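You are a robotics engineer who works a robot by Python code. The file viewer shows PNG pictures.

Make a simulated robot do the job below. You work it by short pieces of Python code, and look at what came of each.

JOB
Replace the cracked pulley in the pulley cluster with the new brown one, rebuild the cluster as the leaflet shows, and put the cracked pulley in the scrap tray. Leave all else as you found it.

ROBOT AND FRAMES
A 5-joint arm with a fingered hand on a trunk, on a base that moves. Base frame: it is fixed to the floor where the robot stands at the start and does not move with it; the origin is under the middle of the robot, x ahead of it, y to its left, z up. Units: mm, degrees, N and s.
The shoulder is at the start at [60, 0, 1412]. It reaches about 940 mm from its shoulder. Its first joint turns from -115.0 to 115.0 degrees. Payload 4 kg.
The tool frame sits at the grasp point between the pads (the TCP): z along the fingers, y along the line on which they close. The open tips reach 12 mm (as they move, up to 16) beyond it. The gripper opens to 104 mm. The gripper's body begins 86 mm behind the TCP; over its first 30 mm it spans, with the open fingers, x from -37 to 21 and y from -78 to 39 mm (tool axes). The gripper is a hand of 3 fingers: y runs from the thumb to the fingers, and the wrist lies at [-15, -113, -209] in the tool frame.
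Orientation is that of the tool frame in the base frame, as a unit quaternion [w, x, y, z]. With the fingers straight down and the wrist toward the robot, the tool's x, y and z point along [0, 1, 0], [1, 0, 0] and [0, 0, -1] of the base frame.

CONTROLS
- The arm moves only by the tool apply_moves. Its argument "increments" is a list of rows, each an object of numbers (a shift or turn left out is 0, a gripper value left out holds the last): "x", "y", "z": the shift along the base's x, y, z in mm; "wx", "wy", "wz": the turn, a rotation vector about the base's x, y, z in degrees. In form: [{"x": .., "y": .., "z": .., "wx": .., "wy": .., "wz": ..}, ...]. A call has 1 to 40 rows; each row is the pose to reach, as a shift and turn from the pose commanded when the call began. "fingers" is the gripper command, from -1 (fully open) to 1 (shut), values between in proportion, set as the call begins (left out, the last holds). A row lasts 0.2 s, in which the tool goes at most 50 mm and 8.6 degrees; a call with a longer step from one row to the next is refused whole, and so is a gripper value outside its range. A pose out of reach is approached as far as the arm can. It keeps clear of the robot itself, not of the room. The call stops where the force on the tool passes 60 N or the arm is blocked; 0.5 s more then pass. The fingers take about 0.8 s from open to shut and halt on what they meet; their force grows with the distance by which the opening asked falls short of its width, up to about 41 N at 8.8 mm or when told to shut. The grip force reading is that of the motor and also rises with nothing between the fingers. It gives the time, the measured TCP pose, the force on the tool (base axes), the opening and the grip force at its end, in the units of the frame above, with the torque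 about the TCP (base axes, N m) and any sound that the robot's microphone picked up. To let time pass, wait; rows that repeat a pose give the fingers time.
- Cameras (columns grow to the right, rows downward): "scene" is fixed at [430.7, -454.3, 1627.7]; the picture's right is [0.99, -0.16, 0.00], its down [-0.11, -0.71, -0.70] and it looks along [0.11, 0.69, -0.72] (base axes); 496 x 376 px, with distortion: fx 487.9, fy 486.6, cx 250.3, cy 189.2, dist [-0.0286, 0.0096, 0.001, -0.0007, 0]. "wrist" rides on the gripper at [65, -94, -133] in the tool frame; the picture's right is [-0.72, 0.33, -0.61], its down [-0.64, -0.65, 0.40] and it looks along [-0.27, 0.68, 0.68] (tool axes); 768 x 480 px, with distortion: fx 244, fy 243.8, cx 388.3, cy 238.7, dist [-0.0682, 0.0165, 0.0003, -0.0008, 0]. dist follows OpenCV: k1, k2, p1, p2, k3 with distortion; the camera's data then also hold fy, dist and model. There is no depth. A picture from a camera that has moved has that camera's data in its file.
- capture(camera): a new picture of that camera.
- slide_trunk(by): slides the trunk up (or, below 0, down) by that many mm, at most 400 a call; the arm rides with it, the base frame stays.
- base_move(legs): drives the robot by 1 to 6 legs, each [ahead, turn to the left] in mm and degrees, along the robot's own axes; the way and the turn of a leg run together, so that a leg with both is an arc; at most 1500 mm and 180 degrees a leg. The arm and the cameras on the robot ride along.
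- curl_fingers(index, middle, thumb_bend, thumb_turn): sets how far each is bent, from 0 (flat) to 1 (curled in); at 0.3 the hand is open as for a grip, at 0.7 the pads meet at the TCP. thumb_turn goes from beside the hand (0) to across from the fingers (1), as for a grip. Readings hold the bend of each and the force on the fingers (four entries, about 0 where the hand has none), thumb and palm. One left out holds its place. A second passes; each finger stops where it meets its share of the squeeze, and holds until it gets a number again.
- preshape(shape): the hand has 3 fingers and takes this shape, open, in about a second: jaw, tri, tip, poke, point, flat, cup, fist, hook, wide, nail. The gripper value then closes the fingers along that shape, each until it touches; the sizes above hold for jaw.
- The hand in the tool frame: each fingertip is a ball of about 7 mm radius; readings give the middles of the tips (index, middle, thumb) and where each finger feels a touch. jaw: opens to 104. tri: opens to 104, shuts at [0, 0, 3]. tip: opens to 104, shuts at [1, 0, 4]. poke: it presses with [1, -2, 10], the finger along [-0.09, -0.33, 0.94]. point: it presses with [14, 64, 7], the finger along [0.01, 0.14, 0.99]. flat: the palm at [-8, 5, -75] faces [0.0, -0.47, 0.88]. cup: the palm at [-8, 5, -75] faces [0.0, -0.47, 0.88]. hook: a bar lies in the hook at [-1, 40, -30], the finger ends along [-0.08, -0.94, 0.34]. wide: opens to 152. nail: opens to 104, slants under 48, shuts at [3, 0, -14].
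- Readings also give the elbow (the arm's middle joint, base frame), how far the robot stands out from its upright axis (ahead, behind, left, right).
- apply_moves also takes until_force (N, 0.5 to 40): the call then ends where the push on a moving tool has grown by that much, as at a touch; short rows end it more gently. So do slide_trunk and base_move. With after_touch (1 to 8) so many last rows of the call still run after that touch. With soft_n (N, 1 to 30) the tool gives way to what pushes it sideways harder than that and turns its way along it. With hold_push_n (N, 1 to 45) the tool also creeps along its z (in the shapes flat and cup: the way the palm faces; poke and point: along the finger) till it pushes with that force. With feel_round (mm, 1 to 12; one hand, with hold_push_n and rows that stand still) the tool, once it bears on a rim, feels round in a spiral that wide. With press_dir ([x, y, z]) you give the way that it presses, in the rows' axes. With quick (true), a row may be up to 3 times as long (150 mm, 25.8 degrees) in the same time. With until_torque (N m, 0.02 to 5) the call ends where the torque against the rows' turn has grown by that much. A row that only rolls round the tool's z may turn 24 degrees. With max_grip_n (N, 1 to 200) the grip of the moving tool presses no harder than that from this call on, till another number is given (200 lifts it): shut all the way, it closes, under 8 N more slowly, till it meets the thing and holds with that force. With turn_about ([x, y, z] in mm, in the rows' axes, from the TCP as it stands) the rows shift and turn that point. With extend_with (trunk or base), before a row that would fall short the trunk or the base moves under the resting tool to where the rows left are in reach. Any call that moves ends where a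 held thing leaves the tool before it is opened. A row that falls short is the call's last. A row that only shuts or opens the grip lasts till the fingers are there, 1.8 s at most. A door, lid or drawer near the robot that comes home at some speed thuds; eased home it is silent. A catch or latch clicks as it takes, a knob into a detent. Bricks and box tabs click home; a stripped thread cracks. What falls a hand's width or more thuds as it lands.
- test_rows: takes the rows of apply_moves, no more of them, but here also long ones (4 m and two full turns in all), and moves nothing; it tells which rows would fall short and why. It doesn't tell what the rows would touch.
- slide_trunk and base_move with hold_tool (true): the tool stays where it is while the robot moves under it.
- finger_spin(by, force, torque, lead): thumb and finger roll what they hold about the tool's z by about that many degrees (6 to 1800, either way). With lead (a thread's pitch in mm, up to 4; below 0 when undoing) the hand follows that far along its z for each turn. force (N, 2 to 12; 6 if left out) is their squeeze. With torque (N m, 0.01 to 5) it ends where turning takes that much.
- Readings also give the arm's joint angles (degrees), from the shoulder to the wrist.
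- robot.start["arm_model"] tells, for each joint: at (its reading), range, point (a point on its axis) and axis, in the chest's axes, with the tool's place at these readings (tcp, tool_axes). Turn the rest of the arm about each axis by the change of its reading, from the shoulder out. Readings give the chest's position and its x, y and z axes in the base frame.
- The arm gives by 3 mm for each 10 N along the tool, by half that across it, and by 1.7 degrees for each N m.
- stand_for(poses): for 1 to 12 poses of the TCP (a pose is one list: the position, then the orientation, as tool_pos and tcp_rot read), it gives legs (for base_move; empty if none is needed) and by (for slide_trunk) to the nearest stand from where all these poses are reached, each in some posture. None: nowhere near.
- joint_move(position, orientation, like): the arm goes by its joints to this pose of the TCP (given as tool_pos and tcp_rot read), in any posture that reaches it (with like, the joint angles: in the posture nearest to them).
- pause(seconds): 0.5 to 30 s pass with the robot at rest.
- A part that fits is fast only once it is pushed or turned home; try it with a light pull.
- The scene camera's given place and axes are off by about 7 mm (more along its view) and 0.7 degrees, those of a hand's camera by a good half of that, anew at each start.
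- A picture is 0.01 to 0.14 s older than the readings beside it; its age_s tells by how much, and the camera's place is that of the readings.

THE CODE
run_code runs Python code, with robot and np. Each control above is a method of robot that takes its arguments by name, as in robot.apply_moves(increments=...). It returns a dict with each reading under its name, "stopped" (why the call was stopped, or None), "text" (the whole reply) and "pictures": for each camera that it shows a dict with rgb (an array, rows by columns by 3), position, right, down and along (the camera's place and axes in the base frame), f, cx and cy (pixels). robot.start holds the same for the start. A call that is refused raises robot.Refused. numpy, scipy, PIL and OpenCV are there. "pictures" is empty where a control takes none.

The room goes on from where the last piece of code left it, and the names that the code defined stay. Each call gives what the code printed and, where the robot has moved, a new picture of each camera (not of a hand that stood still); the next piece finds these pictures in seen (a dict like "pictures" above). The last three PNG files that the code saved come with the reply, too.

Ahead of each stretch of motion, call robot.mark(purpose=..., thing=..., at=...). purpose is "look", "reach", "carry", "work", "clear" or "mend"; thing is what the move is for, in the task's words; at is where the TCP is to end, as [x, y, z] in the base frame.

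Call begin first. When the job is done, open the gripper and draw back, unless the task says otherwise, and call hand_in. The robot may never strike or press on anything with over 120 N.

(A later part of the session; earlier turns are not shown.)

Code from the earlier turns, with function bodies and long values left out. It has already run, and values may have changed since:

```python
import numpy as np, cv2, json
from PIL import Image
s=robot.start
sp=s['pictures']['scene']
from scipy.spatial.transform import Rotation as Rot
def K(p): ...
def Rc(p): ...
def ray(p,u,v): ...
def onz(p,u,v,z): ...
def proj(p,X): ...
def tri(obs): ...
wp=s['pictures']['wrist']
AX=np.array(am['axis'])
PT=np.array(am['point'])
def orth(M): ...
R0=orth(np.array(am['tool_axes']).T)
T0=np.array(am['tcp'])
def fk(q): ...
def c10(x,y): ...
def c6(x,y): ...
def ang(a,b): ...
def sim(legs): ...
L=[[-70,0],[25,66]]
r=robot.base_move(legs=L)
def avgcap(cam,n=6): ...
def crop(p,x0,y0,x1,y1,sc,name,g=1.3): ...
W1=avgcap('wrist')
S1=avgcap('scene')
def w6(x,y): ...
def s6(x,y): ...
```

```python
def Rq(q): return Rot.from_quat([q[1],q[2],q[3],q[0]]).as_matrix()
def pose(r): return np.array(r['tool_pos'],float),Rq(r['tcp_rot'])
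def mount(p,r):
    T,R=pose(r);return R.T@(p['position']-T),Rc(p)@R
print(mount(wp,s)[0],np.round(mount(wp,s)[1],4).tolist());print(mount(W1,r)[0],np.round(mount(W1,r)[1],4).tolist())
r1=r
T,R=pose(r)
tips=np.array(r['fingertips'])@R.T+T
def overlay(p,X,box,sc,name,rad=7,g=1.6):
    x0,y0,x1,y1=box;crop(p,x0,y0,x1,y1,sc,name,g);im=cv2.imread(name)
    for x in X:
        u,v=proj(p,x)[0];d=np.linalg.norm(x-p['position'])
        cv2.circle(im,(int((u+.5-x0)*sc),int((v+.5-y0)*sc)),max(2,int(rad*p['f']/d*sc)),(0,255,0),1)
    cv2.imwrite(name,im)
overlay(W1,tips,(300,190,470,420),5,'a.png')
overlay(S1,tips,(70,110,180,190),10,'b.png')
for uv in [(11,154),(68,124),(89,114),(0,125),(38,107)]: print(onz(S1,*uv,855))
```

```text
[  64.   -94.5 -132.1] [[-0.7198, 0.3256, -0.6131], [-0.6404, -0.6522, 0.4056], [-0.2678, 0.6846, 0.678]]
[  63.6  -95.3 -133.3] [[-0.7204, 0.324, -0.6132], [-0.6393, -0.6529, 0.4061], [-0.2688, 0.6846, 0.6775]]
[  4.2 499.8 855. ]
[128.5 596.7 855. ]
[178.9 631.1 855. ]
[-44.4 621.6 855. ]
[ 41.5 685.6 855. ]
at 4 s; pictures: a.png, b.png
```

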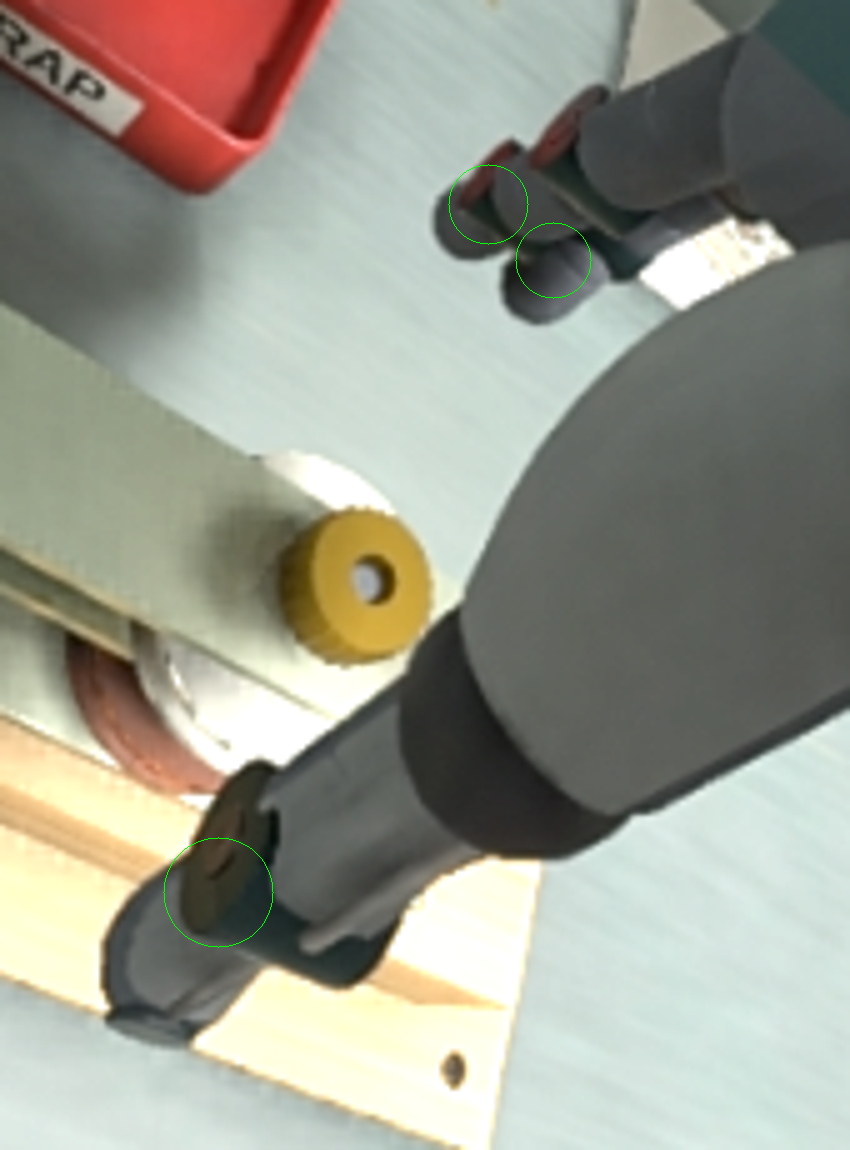

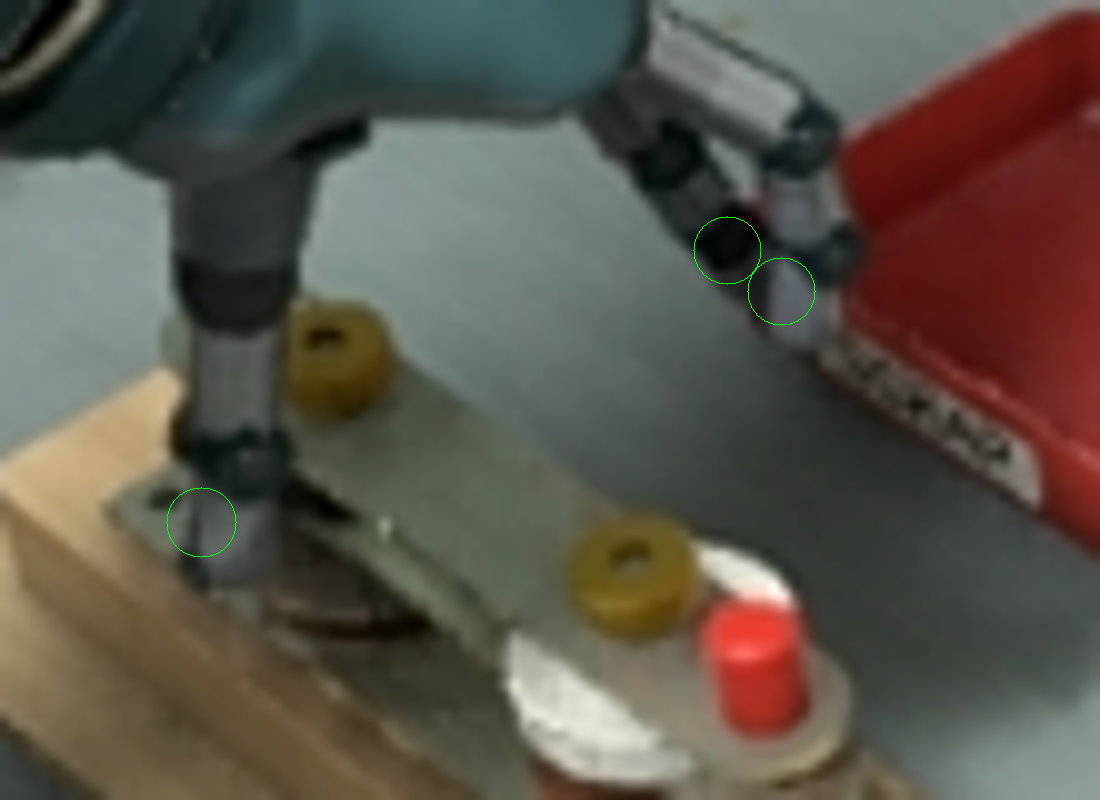

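```python
robot.mark(purpose='reach',thing='left red pin',at=[225,392,965])
r=robot.preshape(shape='tip');print(r['text'])
```

```text
t: 4.9
tool_pos: [294.2, 282.3, 1020.5]
tcp_rot: [-0.003, 0.49, 0.872, 0.001]
force: [-0.4, 0.2, 1.7]
wrist_torque: [0.0, 0.01, -0.04]
finger_gap: 98.9
grasp_force: 0.1
shape: tip
bend: [0.31, 0.92, 0.3, 0.97]
finger forces: [0.0, 0.1, 0.0, 0.0, 0.1, 0.0]
fingertips: [[0.3, 57.9, 3.2], [-9.7, -3.7, -44.5], [-0.4, -59.1, 2.1]]
joint angles: [33.6, 53.4, 0.0, 136.3, 0.0, -46.7, 0.7]
elbow: [223.4, 222.0, 1586.7]
trunk travel left (down, up): [-925.0, 65.0]
robot x, y, heading: [-48.5, 8.7, 65.3]
stands out: [448.0, 286.0, 326.0, 326.0]
chest position: [-51.0, 12.4, 1411.7]
chest axes: [[0.418, 0.9084, 0.0], [-0.9084, 0.418, 0.0], [0.0, 0.0, 1.0]]
at 5 s; pictures: scene, wrist
```

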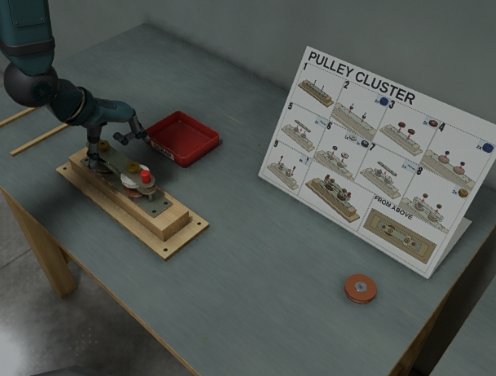

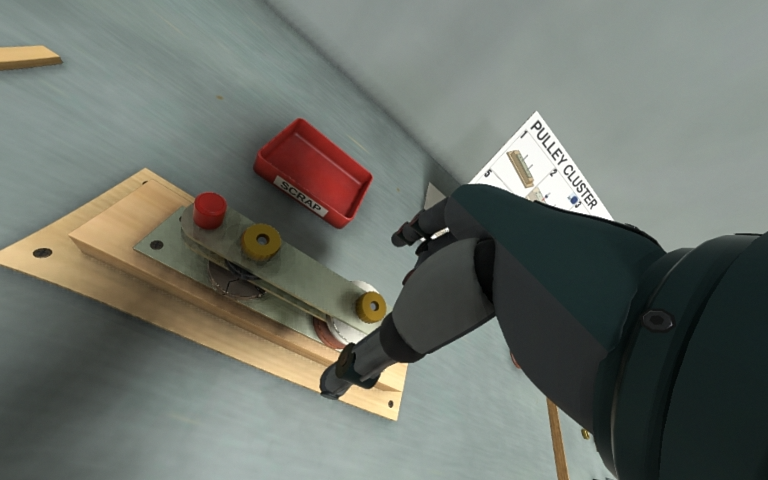

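```python
from scipy.optimize import brentq, least_squares
A_T=R0.T@AX[6];A_T/=np.linalg.norm(A_T);W_T=R0.T@(PT[5]-T0);print(np.round(A_T,3).tolist(),W_T)
RD=np.array([[0,1,0],[1,0,0],[0,0,-1.]])
CH=[]
def shoulder(r):
    CH.append((np.array(r['chest position'])+60*np.array(r['chest axes'][0]))[:2]);return np.mean(CH,0)
SH=shoulder(r1);SH=shoulder(r)
def E(ax,d): return Rot.from_euler(ax,d,degrees=True).as_matrix()
def ori(T,al=0,be=0):
    T=np.array(T,float);az=np.degrees(np.arctan2(T[1]-SH[1],T[0]-SH[0]))
    M=RD@E('x',be)@E('y',al);a0=M@A_T;off=np.degrees(np.arctan2(a0[1],a0[0]))
    def f(ps):
        R=E('z',ps)@M;a=R@A_T;w=(T+R@W_T)[:2]-SH;return a[0]*w[1]-a[1]*w[0]
    ps=brentq(f,az-off-30,az-off+30);return E('z',ps)@M
def albe(R):
    d=R.T@np.array([0,0,-1.]);return np.degrees(np.arctan2(-d[0],d[2])),np.degrees(np.arcsin(d[1]))
def yaw(R): return np.degrees(np.arctan2(R[1,1],R[0,1]))
class St: pass
G=St();G.T,G.R=pose(r);G.r=r;G.log=[]
def gap2f(g): return float(np.clip(1-g/52.,-1,1))
def brief(r):
    T,R=pose(r);al,be=albe(R)
    print('t',r['t'],'stop',r['stopped'],'pos',T,'al,be,yaw %.2f %.2f %.2f'%(al,be,yaw(R)),'F',r['force'],'M',r['wrist_torque'],'gap',r['finger_gap'],'grip',r['grasp_force'],'tips',r['fingertips'],'ff',r['finger forces'],'trunk',r['chest position'][2])
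    known=('t:','tool_pos','tcp_rot','force:','wrist_torque','finger_gap','grasp_force','shape','bend','finger forces','fingertips','joint angles','elbow','trunk travel','robot x','stands out','chest ')
    for l in r['text'].split('\n'):
        if l.strip() and not l.startswith(known): print('   >',l)
def torows(poses):
    rows=[]
    for T,R in poses:
        d=T-G.T;w=Rot.from_matrix(R@G.R.T).as_rotvec(degrees=True)
        rows.append(dict(x=float(d[0]),y=float(d[1]),z=float(d[2]),wx=float(w[0]),wy=float(w[1]),wz=float(w[2])))
    return rows
def plan(wps,v=35,w=6.5,blend=25,ease=True):
    # wps: (x,y,z,al,be); smooth path through them, each row a pose that the five joints can take
    P=[np.r_[G.T,albe(G.R)]]+[np.r_[np.array(p,float),np.zeros(5-len(p))] for p in wps]
    D=[]
    sc=np.array([1,1,1,v/w*1.3,v/w*1.3])
    pts=[P[0]]
    for i in range(1,len(P)-1):
        a,b,c=P[i-1],P[i],P[i+1];la=np.linalg.norm((b-a)*sc);lc=np.linalg.norm((c-b)*sc)
        p0=b+(a-b)*min(.5,blend/max(np.linalg.norm((b-a)[:3]),1e-6));p2=b+(c-b)*min(.5,blend/max(np.linalg.norm((c-b)[:3]),1e-6))
        for u in np.linspace(0,1,12): pts.append((1-u)**2*p0+2*u*(1-u)*b+u*u*p2)
    pts.append(P[-1]);pts=np.array(pts)
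    fine=[pts[0]]
    for a,b in zip(pts[:-1],pts[1:]):
        m=max(1,int(np.linalg.norm((b-a)*sc)/5));fine+=[a+(b-a)*k/m for k in range(1,m+1)]
    fine=np.array(fine);Rs=[ori(p[:3],p[3],p[4]) for p in fine]
    ds=[max(np.linalg.norm(fine[i+1,:3]-fine[i,:3])/v,np.degrees(Rot.from_matrix(Rs[i+1]@Rs[i].T).magnitude())/w,1e-9) for i in range(len(fine)-1)]
    S_=np.r_[0,np.cumsum(ds)];L=S_[-1]
    N=max(1,int(np.ceil(L+(2 if ease and L>1.0 else 0))))
    if ease and N>2:
        wt=np.minimum(1,np.minimum(np.arange(N)+1,N-np.arange(N))/3.+0.0);wt=np.minimum(wt*1.0,1);u=np.cumsum(wt)/wt.sum()
    else: u=np.arange(1,N+1)/N
    out=[]
    for x in u:
        p=np.array([np.interp(x*L,S_,fine[:,k]) for k in range(5)]);out.append((p[:3],ori(p[:3],p[3],p[4])))
    return out
def run(poses,quiet=False,free=True,**kw):
    r=robot.apply_moves(increments=torows(poses),**kw);G.r=r;T,R=pose(r)
    Tc,Rc_=poses[-1]
    if r['stopped'] or 'hold_push_n' in kw or 'soft_n' in kw or np.linalg.norm(T-Tc)>6: G.T,G.R=T,R
    elif free:
        G.T=Tc+.5*(T-Tc);G.R=Rot.from_rotvec(.5*Rot.from_matrix(R@Rc_.T).as_rotvec()).as_matrix()@Rc_
    else: G.T,G.R=Tc.copy(),Rc_.copy()
    G.log.append((Tc.copy(),Rc_.copy(),{k:v for k,v in r.items() if k!='pictures'}))
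    global SH
    SH=shoulder(r)
    if not quiet: brief(r);print('   err',T-Tc,Rot.from_matrix(R@Rc_.T).as_rotvec(degrees=True))
    return r
def go(wps,v=35,w=6.5,blend=25,hold=0,ease=True,**kw):
    ps=plan(wps,v,w,blend,ease);ps+=[ps[-1]]*hold
    return run(ps,**kw)
def test(wps,**kw): return robot.test_rows(increments=torows(plan(wps,**kw)))['text']
print(yaw(ori(G.T)),yaw(G.R),albe(G.R))
VIEWS={'W0':(wp,s),'W1':(W1,r1)}
def view(name,n=4):
    p=avgcap('wrist',n);VIEWS[name]=(p,G.r);return p
tgt=[[222,395,1015,-45,0]]
print(test(tgt))
go(tgt,fingers=gap2f(56))
W2=view('W2');S2=avgcap('scene')
```

```text
[0.0, 0.602, 0.799] [ -15.1 -113.4 -209.2]
31.709635143547008 31.334631068419586 (np.float64(0.3557481839288446), np.float64(0.06849193360305039))
every row is in reach
fingertips at the last pose, as now bent (base frame): [[215.0, 453.0, 1012.0], [198.0, 387.0, 1052.0], [233.0, 337.0, 1012.0]]
t 8.4 stop None pos [ 224.5  395.6 1013.1] al,be,yaw -44.80 0.01 99.05 F [-0.6, -0.4, 0.3] M [-0.02, 0.02, 0.03] gap 54.6 grip 0.1 tips [[0.8, 34.3, 3.8], [-8.5, -4.2, -47.1], [0.2, -37.0, 3.8]] ff [0.0, 0.1, 0.0, 0.0, 0.0, 0.0] trunk 1411.7
   > joints allow a turn about the tool's z of: [0.0, 0.0]
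   err [ 2.5  0.6 -1.9] [-0.   0.2 -0.2]
at 8 s; pictures: scene, wrist
```

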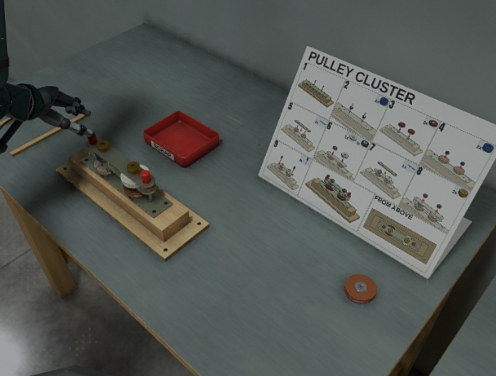

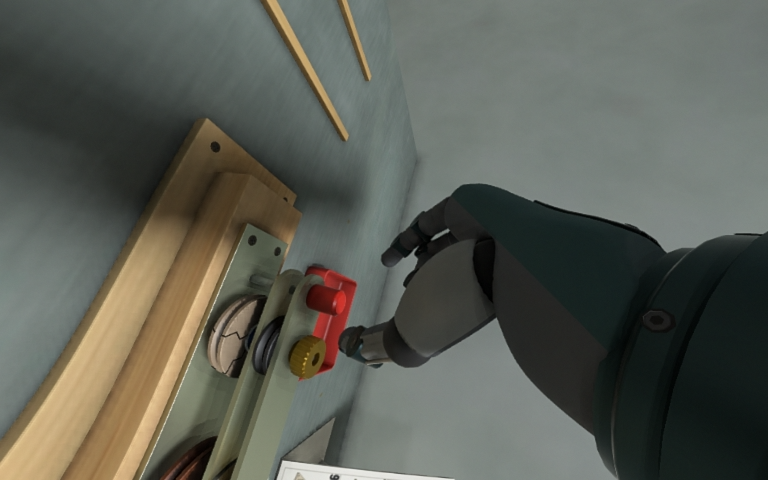

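```python
crop(W2,190,210,390,400,6,'a.png',1.8)
crop(W2,170,60,400,240,6,'b.png',1.5)
crop(S2,40,90,220,270,6,'c.png',1.5)
print(G.r['joint angles'],G.r['elbow'])
```

```text
[9.3, 65.7, 0.0, 135.0, 0.0, -76.1, -58.8] [158.5, 336.1, 1517.7]
at 8 s; pictures: a.png, b.png, c.png
```

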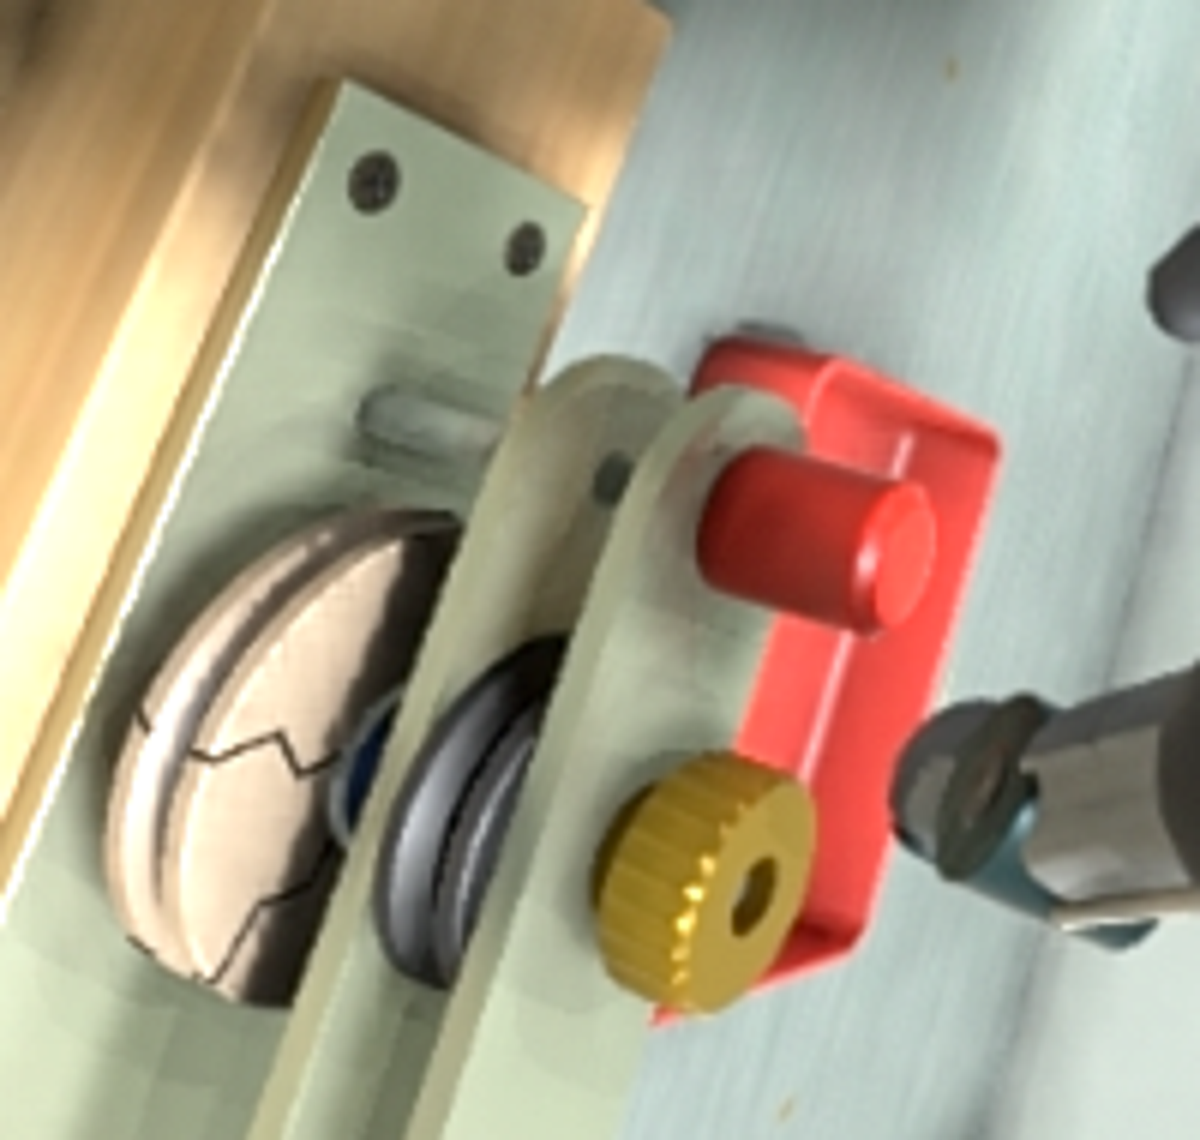

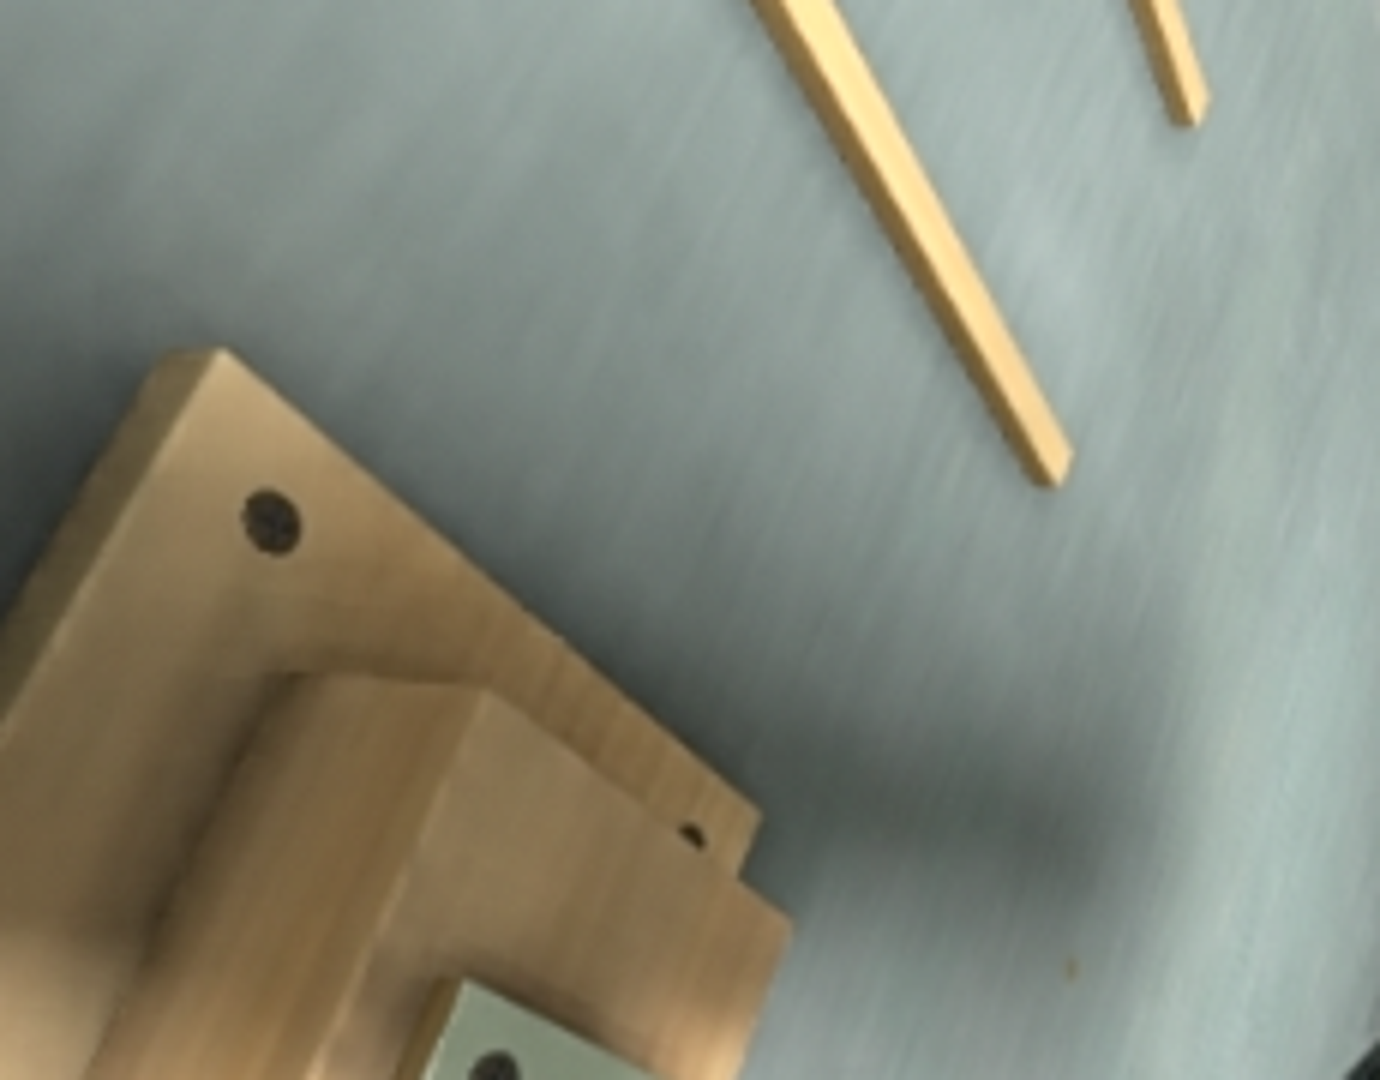

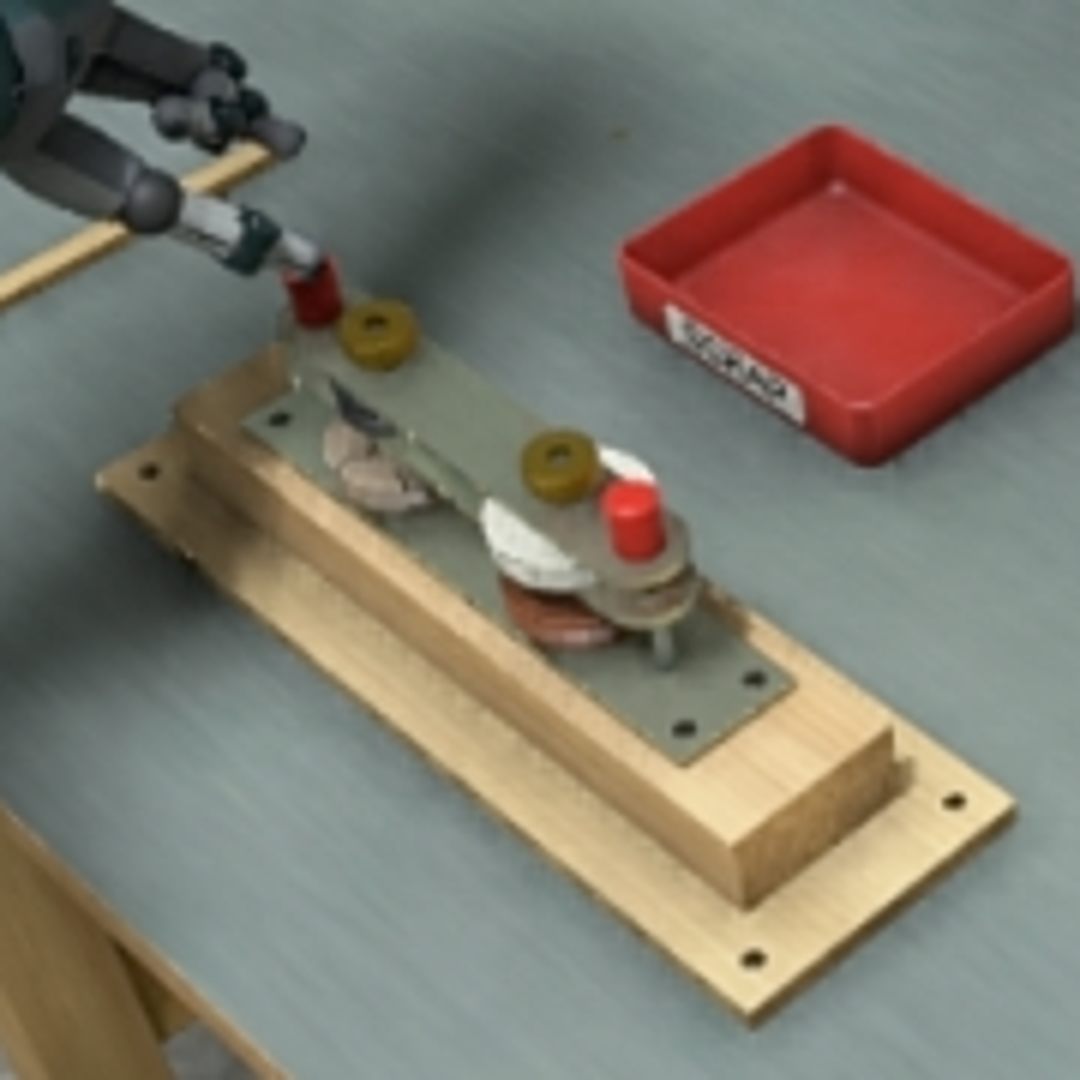

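```python
np.set_printoptions(precision=2,suppress=True,linewidth=200)
for k,(p,rr) in VIEWS.items(): print(k,mount(p,rr)[0],np.round(mount(p,rr)[1],4).ravel().tolist())
for i in range(3):
    c=robot.capture(camera='wrist');print(c['pictures']['wrist']['position'],c['pictures']['wrist']['along'].tolist())
print(c['text'],c['taken'])
def cc(x0,y0,sc): return lambda x,y:(x0+x/sc-.5,y0+y/sc-.5)
def blob(p,u,v,R=7,dark=True):
    g=p['rgb'].astype(float).mean(2)
    for it in range(3):
        x0,y0=int(round(u))-R,int(round(v))-R;w=g[y0:y0+2*R+1,x0:x0+2*R+1];yy,xx=np.mgrid[y0:y0+2*R+1,x0:x0+2*R+1]
        rr=np.hypot(xx-u,yy-v);bg=np.median(w[(rr>R-1.5)&(rr<=R+.5)]);fg=np.percentile(w[rr<2],30)
        m=np.clip(((bg-w)/(bg-fg)-.2)/.6,0,1)*(rr<=R)
        u,v=(m*xx).sum()/m.sum(),(m*yy).sum()/m.sum()
    return u,v
OBS=[]
def ob(vn,name,uv,sg=.6): OBS.append((vn,name,float(uv[0]),float(uv[1]),sg))
f=cc(40,90,6)
for nme,xy in [('bs+-',(150,470)),('bs--',(753,958)),('bs-+',(954,800)),('ps+-',(279,418)),('ps--',(684,728)),('ps-+',(754,678))]: ob('S',nme,blob(S2,*f(*xy),R=3),.25)
for nme,xy in [('bc+-',(95,478)),('bc--',(752,1013)),('bc-+',(1019,803)),('kc+-',(172,406)),('kc--',(733,846)),('kc-+',(894,725)),('pc--',(683,764)),('pc-+',(797,685)),('pc+-',(240,424)),('nut+',(376,323)),('nut-',(559,456)),('pin-',(632,496)),('spot',(619,132))]: ob('S',nme,f(*xy),.5)
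ob('S','pin+',c10(163,143),.5);ob('S','new',cc(330,260,12)(368,317),.4);ob('S','leafR',cc(250,35,5)(890,1219),.6);ob('W0','new',cc(90,0,6)(345,374),.6);ob('W0','leafR',cc(90,0,6)(518,112),.8)
ob('S','leafT',cc(250,35,5)(286,54),.6);ob('W1','leafT',(537,111),.8)
f=cc(0,150,7)
ob('W1','bs+-',blob(W1,*f(305,720),R=13),.4);ob('W1','ps+-',blob(W1,*f(1101,663),R=9),.4);ob('W1','bs--',blob(W1,390.3,403.8,R=5),.4)
for nme,xy in [('bc++',(1023,122)),('kc+-',(485,594)),('kc++',(1068,205)),('pc+-',(937,686)),('pc++',(1283,390))]: ob('W1',nme,f(*xy),.7)
f=cc(300,330,8);ob('W1','bc--',f(778,728),.7);ob('W1','kc--',f(813,493),.9)
ob('W1','nut+',w6(621,356),.5);ob('W1','nut-',w6(1286,755),.5);ob('W1','pin+',w6(306,142),.7);ob('W1','spot',blob(W1,220,97,R=5),.6)
f=cc(190,210,6)
ob('W2','ps+-',blob(W2,*f(374,182),R=7),.4);ob('W2','ps++',blob(W2,*f(524,248),R=6),.4)
for nme,xy in [('pc+-',(344,79)),('pc++',(588,208)),('nut+',(753,897)),('pin+',(903,556))]: ob('W2',nme,f(*xy),.6)
f=cc(170,60,6)
ob('W2','bs+-',blob(W2,*f(271,521),R=8),.4)
for nme,xy in [('bc+-',(222,345)),('bc++',(764,812)),('kc+-',(487,687)),('kc++',(795,922)),('spot',(1071,969)),('bb+-',(166,352)),('st1',(1066,470)),('st2',(1203,110))]: ob('W2',nme,f(*xy),.7)
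ob('S','st1',c6(108,104),.8)
# fingertip balls: (view, point in tool frame)
TIPO=[('W1',np.array(r1['fingertips'][0]),cc(300,190,5)(472,220),1.5),('W1',np.array(r1['fingertips'][1]),cc(300,190,5)(539,286),1.5),('W2',np.array(G.r['fingertips'][0]),(388.5,258.3),1.5)]
TIPS=[(G.r,np.array(G.r['fingertips'][0]),cc(40,90,6)(286,138),.8),(r1,np.array(r1['fingertips'][1]),cc(70,110,10)(800,318),.8)]
MP=np.array([65,-94,-133.]);MR=orth(np.mean([mount(p,rr)[1] for p,rr in VIEWS.values()],0))
PAR=dict(cx=283,cy=322,th=38.6,bs_a=185,bs_b=45,bc_a=200,bc_b=60,zb=858,kc_a=165,kc_b=35,zk=890,ps_a=120,ps_b=15,pc_a=128,pc_b=25,zp=893,nut_a=52,znut=960,pin_a=90,zpin=970,zt=850)
FREE={'spot':[290,590,850],'new':[713,7,860],'leafR':[850,10,850],'leafT':[650,400,1100],'st1':[178,630,858],'st2':[100,730,858]}
def fx(P,u,v,z):
    th=np.radians(P['th']);return np.array([P['cx']-np.sin(th)*u+np.cos(th)*v,P['cy']+np.cos(th)*u+np.sin(th)*v,z])
def point(P,F,n):
    if n in F: return F[n]
    sg=[1 if c=='+' else -1 for c in n if c in '+-'];b=n.rstrip('+-')
    if b in('nut','pin'): return fx(P,sg[0]*P[b+'_a'],0,P['z'+b])
    if b=='bb': return fx(P,sg[0]*P['bc_a'],sg[1]*P['bc_b'],P['zt'])
    return fx(P,sg[0]*P[b+'_a'],sg[1]*P[b+'_b'],P[{'bs':'zb','bc':'zb','kc':'zk','ps':'zp','pc':'zp'}[b]])
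def mkcam(p,pos,R): q=dict(p);q['position']=pos;q['right'],q['down'],q['along']=R;return q
def rv(d): return Rot.from_rotvec(d,degrees=True).as_matrix()
CAL=St();CAL.m=np.zeros(6);CAL.s=np.zeros(6);CAL.v={}
def toolpose(p,rr):
    T,R=pose(rr);R2=Rc(p).T@MR;T2=p['position']-R2@MP;return (T+T2)/2,R2
def wcam(p,rr,m=None,d=np.zeros(6)):
    m=CAL.m if m is None else m
    T,R=toolpose(p,rr);T=T+d[:3];R=rv(d[3:])@R
    return mkcam(p,T+R@(MP+m[:3]),rv(m[3:])@MR@R.T)
def scam(p,d=None):
    d=CAL.s if d is None else d
    return mkcam(p,p['position']+d[:3],rv(d[3:])@Rc(p))
def vc(n): return scam(sp) if n=='S' else wcam(*VIEWS[n],d=CAL.v.get(n,np.zeros(6)))
EXTRA=[]
def ba(verbose=True):
    pk=list(PAR);fk_=list(FREE);vn=sorted({o[0] for o in OBS}-{'S'})
    x0=np.r_[[PAR[k] for k in pk],np.ravel([FREE[k] for k in fk_]),CAL.m,CAL.s,np.ravel([CAL.v.get(v,np.zeros(6)) for v in vn])]
    def un(x):
        i=len(pk);P=dict(zip(pk,x[:i]));F={k:x[i+3*j:i+3*j+3] for j,k in enumerate(fk_)};i+=3*len(fk_)
        return P,F,x[i:i+6],x[i+6:i+12],{v:x[i+12+6*j:i+18+6*j] for j,v in enumerate(vn)}
    byv={v:[o for o in OBS if o[0]==v] for v in vn+['S']}
    def res(x,show=False):
        P,F,m,sd,V=un(x);cams={v:wcam(*VIEWS[v],m,V[v]) for v in vn};cams['S']=scam(sp,sd);o=[]
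        for v,L in byv.items():
            e=proj(cams[v],[point(P,F,a[1]) for a in L])-np.array([a[2:4] for a in L]);o.append((e/np.array([a[4] for a in L])[:,None]).ravel())
            if show:
                for a,ee in zip(L,e):
                    if np.abs(ee).max()>2*a[4]: print('  big',v,a[1],ee)
        c0=mkcam(wp,MP+m[:3],rv(m[3:])@MR)
        for v,X,uv,sg in TIPO:
            e=proj(c0,X)[0]-uv;o.append(e/sg)
            if show: print('  tip',e)
        for rr,X,uv,sg in TIPS:
            T,R=pose(rr);e=proj(cams['S'],T+R@X)[0]-uv;o.append(e/sg)
            if show: print('  tipS',e)
        o+=[m[:3]/3,m[3:]/.4,sd[:3]/7,sd[3:]/.7,[(F['spot'][2]-P['zt'])/.3,(F['st1'][2]-F['st2'][2])/.3]]
        for v in vn: o+=[V[v][:3]/.6,V[v][3:]/.15]
        for fn in EXTRA: o.append(np.atleast_1d(fn(P,F)))
        return np.concatenate(o)
    sol=least_squares(res,x0,loss='soft_l1',f_scale=2,x_scale='jac',max_nfev=60)
    P,F,CAL.m,CAL.s,CAL.v=un(sol.x);PAR.update(P);FREE.update(F)
    sd=np.sqrt(np.diag(np.linalg.pinv(sol.jac.T@sol.jac)))
    if verbose:
        res(sol.x,True);print('cost',sol.cost,len(sol.fun));print({k:(round(float(P[k]),1),round(float(sd[i]),1)) for i,k in enumerate(pk)});print(F);print('m',CAL.m,un(sd)[2],'s',CAL.s);print(CAL.v)
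ba()
```

```text
W0 [  64.01  -94.49 -132.08] [-0.7198, 0.3256, -0.6131, -0.6404, -0.6522, 0.4056, -0.2678, 0.6846, 0.678]
W1 [  63.65  -95.26 -133.29] [-0.7204, 0.324, -0.6132, -0.6393, -0.6529, 0.4061, -0.2688, 0.6846, 0.6775]
W2 [  66.11  -95.66 -134.11] [-0.7199, 0.3255, -0.6131, -0.6402, -0.6526, 0.4053, -0.2681, 0.6843, 0.6781]
[  99.9  278.9 1061.7] [0.5522, 0.7808, -0.2924]
[  99.9  278.9 1061.7] [0.5522, 0.7808, -0.2924]
[  99.9  278.9 1061.7] [0.5522, 0.7808, -0.2924]
taken 
  big S pc-+ [ 0.1  -1.11]
  tip [0.05 1.51]
  tip [ 0.08 -0.33]
  tip [ 0.03 -0.22]
  tipS [0.23 0.4 ]
  tipS [ 0.18 -0.36]
cost 16.678749830676946 154
{'cx': (281.5, 0.8), 'cy': (310.5, 0.9), 'th': (38.3, 0.2), 'bs_a': (175.2, 0.8), 'bs_b': (44.9, 0.3), 'bc_a': (190.0, 0.9), 'bc_b': (59.7, 0.4), 'zb': (872.4, 1.3), 'kc_a': (159.7, 0.7), 'kc_b': (34.6, 0.3), 'zk': (908.3, 1.2), 'ps_a': (115.1, 0.5), 'ps_b': (15.0, 0.2), 'pc_a': (124.9, 0.6), 'pc_b': (25.0, 0.3), 'zp': (914.2, 1.2), 'nut_a': (50.0, 0.3), 'znut': (986.6, 1.0), 'pin_a': (88.6, 0.5), 'zpin': (991.9, 1.1), 'zt': (861.4, 1.6)}
{'spot': array([315.88, 623.13, 861.36]), 'new': array([698.73,  -2.12, 876.34]), 'leafR': array([830.7 ,  -2.29, 866.5 ]), 'leafT': array([ 687.1 ,  418.9 , 1127.22]), 'st1': array([174.02, 638.02, 869.01]), 'st2': array([ 93.27, 741.23, 869.01])}
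m [-2.58  5.47 -0.49 -0.13  0.02  0.03] [0.79 1.   0.97 0.21 0.16 0.16] s [-4.22 -2.75 -2.06 -0.37  0.05 -0.57]
{'W0': array([-0.01, -0.04, -0.03, -0.01,  0.01, -0.01]), 'W1': array([ 0.33,  0.29, -0.2 , -0.01, -0.01,  0.03]), 'W2': array([-0.17, -0.22,  0.21, -0.01,  0.05, -0.01])}
at 8 s; pictures: none, as the robot has not moved
```

```python
def circ(c,r,n=72,ax=None):
    a=np.linspace(0,2*np.pi,n);e1,e2=np.array([1.,0,0]),np.array([0,1.,0])
    if ax is not None:
        ax=np.array(ax,float)/np.linalg.norm(ax);e1=np.cross(ax,[.1,.2,1] if abs(ax[2])<.9 else [1,0,0]);e1/=np.linalg.norm(e1);e2=np.cross(ax,e1)
    return np.array(c)+r*(np.outer(np.cos(a),e1)+np.outer(np.sin(a),e2))
def draw(p,curves,box,sc,name,g=1.5,cols=[(0,255,0),(255,0,255),(255,255,0),(0,255,255)]):
    x0,y0,x1,y1=[int(b) for b in box];crop(p,x0,y0,x1,y1,sc,name,g);im=cv2.imread(name)
    for i,c in enumerate(curves):
        uv=(proj(p,c)+.5-[x0,y0])*sc
        if len(uv)==1: cv2.drawMarker(im,tuple(int(a) for a in uv[0]),cols[i%len(cols)],cv2.MARKER_CROSS,12,1)
        else: cv2.polylines(im,[np.int32(uv*8)],False,cols[i%len(cols)],1,cv2.LINE_AA,3)
    cv2.imwrite(name,im)
def F_(u,v,z): return fx(PAR,u,v,z)
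def slot(z,a=88.5,w=19):
    t=np.linspace(-90,90,19)*np.pi/180
    P=[F_(a+w*np.cos(x),w*np.sin(x),z) for x in t]+[F_(u,w,z) for u in np.linspace(a,-a,20)]+[F_(-a-w*np.cos(x),-w*np.sin(x),z) for x in t]+[F_(u,-w,z) for u in np.linspace(-a,a,20)]
    return np.array(P)
def model(): return [circ(F_(88.6,0,992),9),circ(F_(88.6,0,972),9),circ(F_(50,0,986.6),13),circ(F_(50,0,974),13),slot(972),slot(967),slot(952),slot(947),circ(F_(50,0,936),30),circ(F_(50,0,924),30),circ(F_(88.6,0,914.2),3),circ(F_(50,0,953),20),circ(F_(-50,0,936),30),circ(F_(-50,0,966),30),circ(F_(-50,0,986.6),13),circ(F_(-50,0,986.6),4)]
draw(vc('W2'),model(),(190,230,370,400),7,'a.png',1.8)
draw(vc('W1'),model(),(160,180,400,360),6,'b.png',1.3)
```

```text
at 8 s; pictures: a.png, b.png
```

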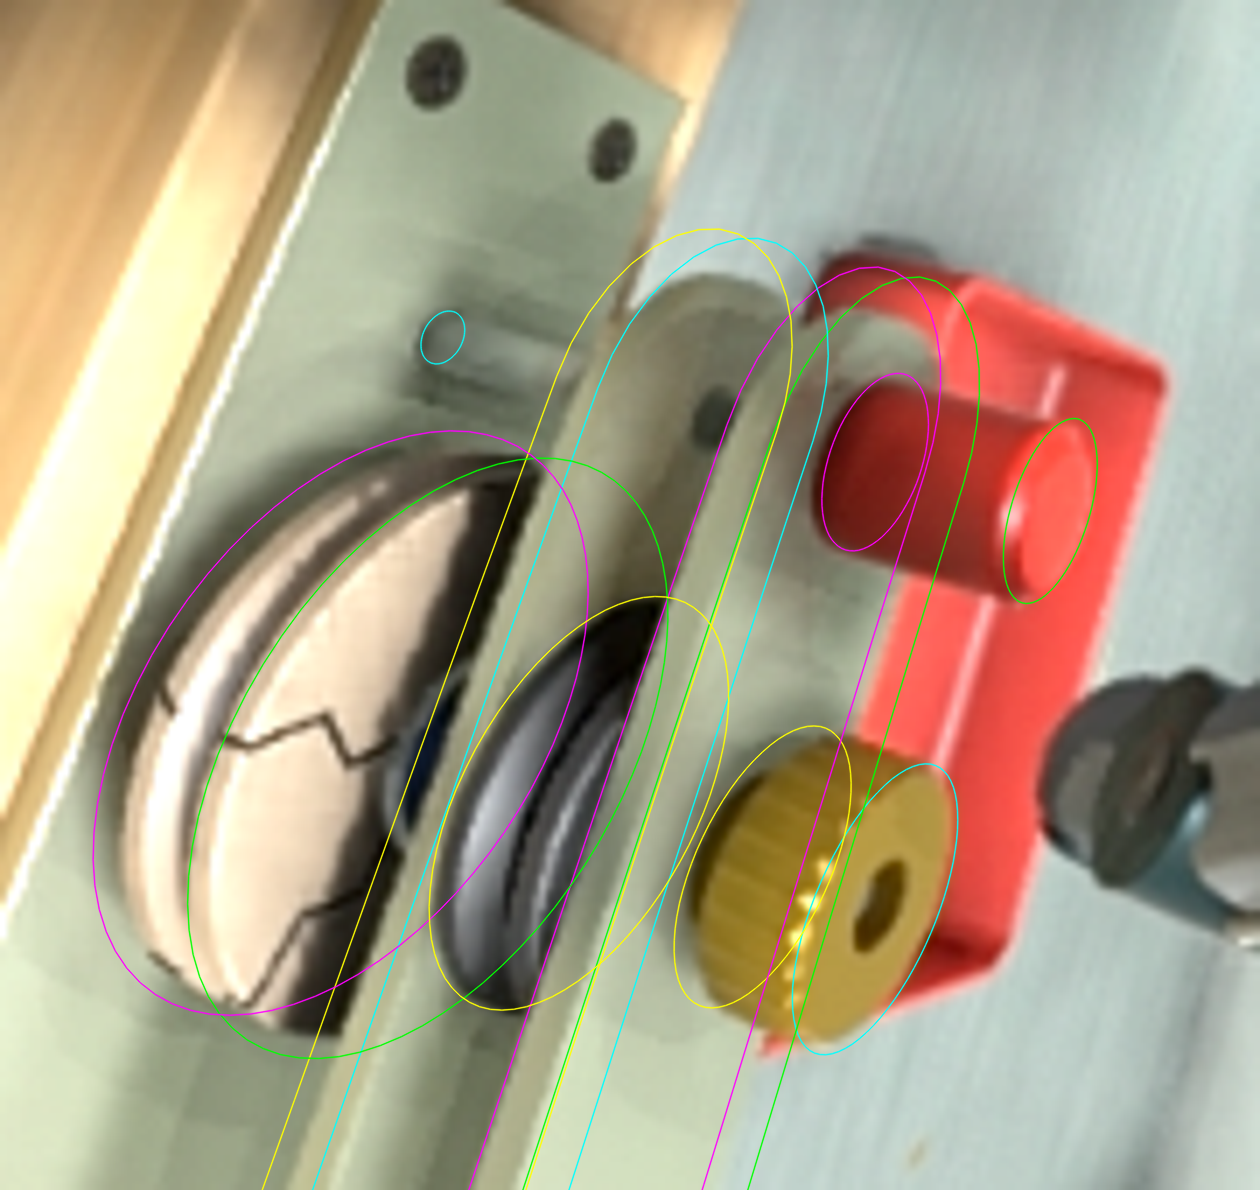

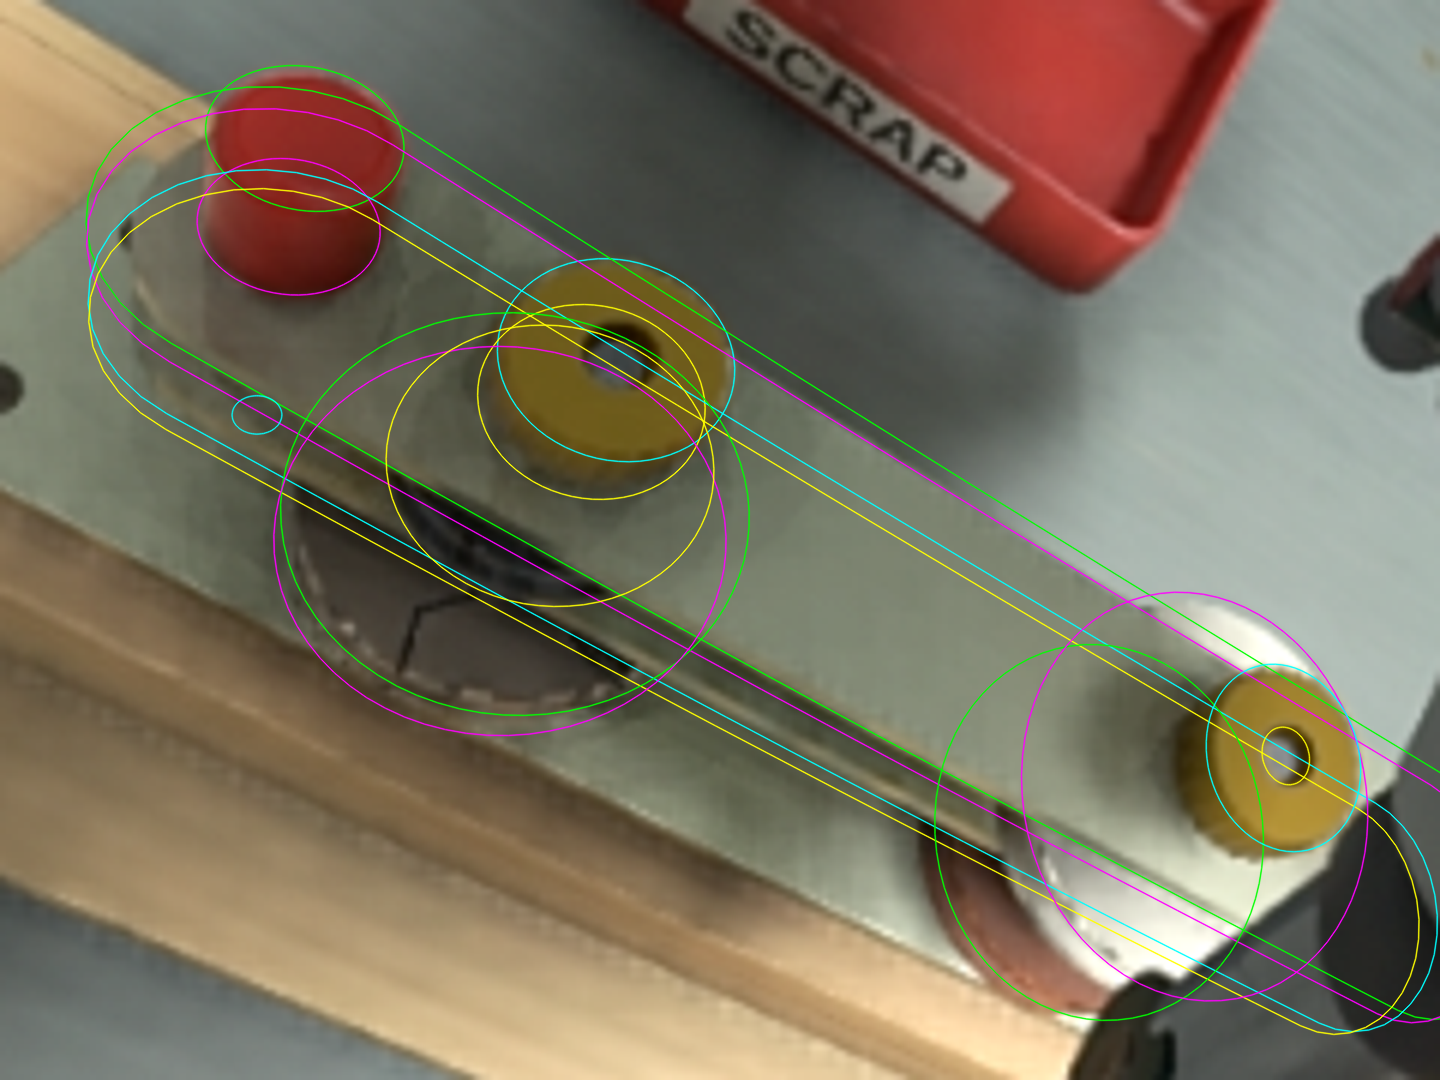

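```python
def uv_(X):
    th=np.radians(PAR['th']);d=np.array(X)[:2]-[PAR['cx'],PAR['cy']];return np.array([-np.sin(th)*d[0]+np.cos(th)*d[1],np.cos(th)*d[0]+np.sin(th)*d[1]])
SC=vc('S');f=cc(40,90,6)
print('tray',[uv_(onz(SC,*f(*a),890)) for a in [(617,255),(830,124),(1075,262),(862,410)]],'leaf',uv_(onz(SC,258.5,176,862)),uv_(FREE['leafR']),'new',uv_(FREE['new']))
print('sticks',uv_(FREE['st1']),uv_(onz(SC,11,153,869)),uv_(FREE['st2']),uv_(onz(SC,0,124,869)),'edge',uv_(onz(SC,0,187,862)),uv_(onz(SC,190,374,862)))
def tcp_for(X,off,al=0,be=0):
    T=np.array(X,float)
    for i in range(4): T=np.array(X)-ori(T,al,be)@np.array(off,float)
    return list(T)+[al,be]
PINCH=[.6,-1,4]
gp=tcp_for(F_(88.3,0,982.5),PINCH,-38);print(gp,yaw(ori(gp[:3],-38)))
pre=np.array(gp)+[0,0,20,0,0]
robot.mark(purpose='reach',thing='left red pin',at=gp[:3])
go([pre],v=12,w=4,fingers=gap2f(28))
W3=view('W3');p=vc('W3');T,R=pose(G.r)
tp=np.array(G.r['fingertips'])@R.T+T
draw(p,model()[:4]+[circ(x,7,ax=x-p['position']) for x in tp],(270,220,430,380),7,'a.png',1.8)
```

```text
tray [array([125.19, 145.45]), array([127.23, 261.78]), array([-16.02, 264.38]), array([-18.55, 147.4 ])] leaf [-166.63  238.26] [-585.83  237.27] new [-503.92  133.8 ]
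sticks [323.65 118.58] [322.16 -99.35] [454.69 119.16] [448.95 -60.87] edge [ 242.13 -172.55] [-389.56 -180.06]
[np.float64(224.72356435285826), np.float64(380.69604079808835), np.float64(986.0214398996222), -38, 0] 93.3182253203079
t 9.8 stop None pos [ 223.5  380.4 1007.3] al,be,yaw -37.97 -0.29 93.37 F [0.6, -0.9, -0.2] M [-0.01, 0.0, -0.01] gap 27.7 grip 0.1 tips [[-0.5, 21.2, 3.7], [-8.5, -4.2, -47.1], [-0.3, -22.3, 2.1]] ff [0.1, 0.1, 0.0, 0.0, 0.0, 0.0] trunk 1411.7
   > joints allow a turn about the tool's z of: [0.0, 0.0]
   err [-1.22 -0.3   1.28] [0.29 0.05 0.06]
at 10 s; pictures: scene, wrist, a.png
```

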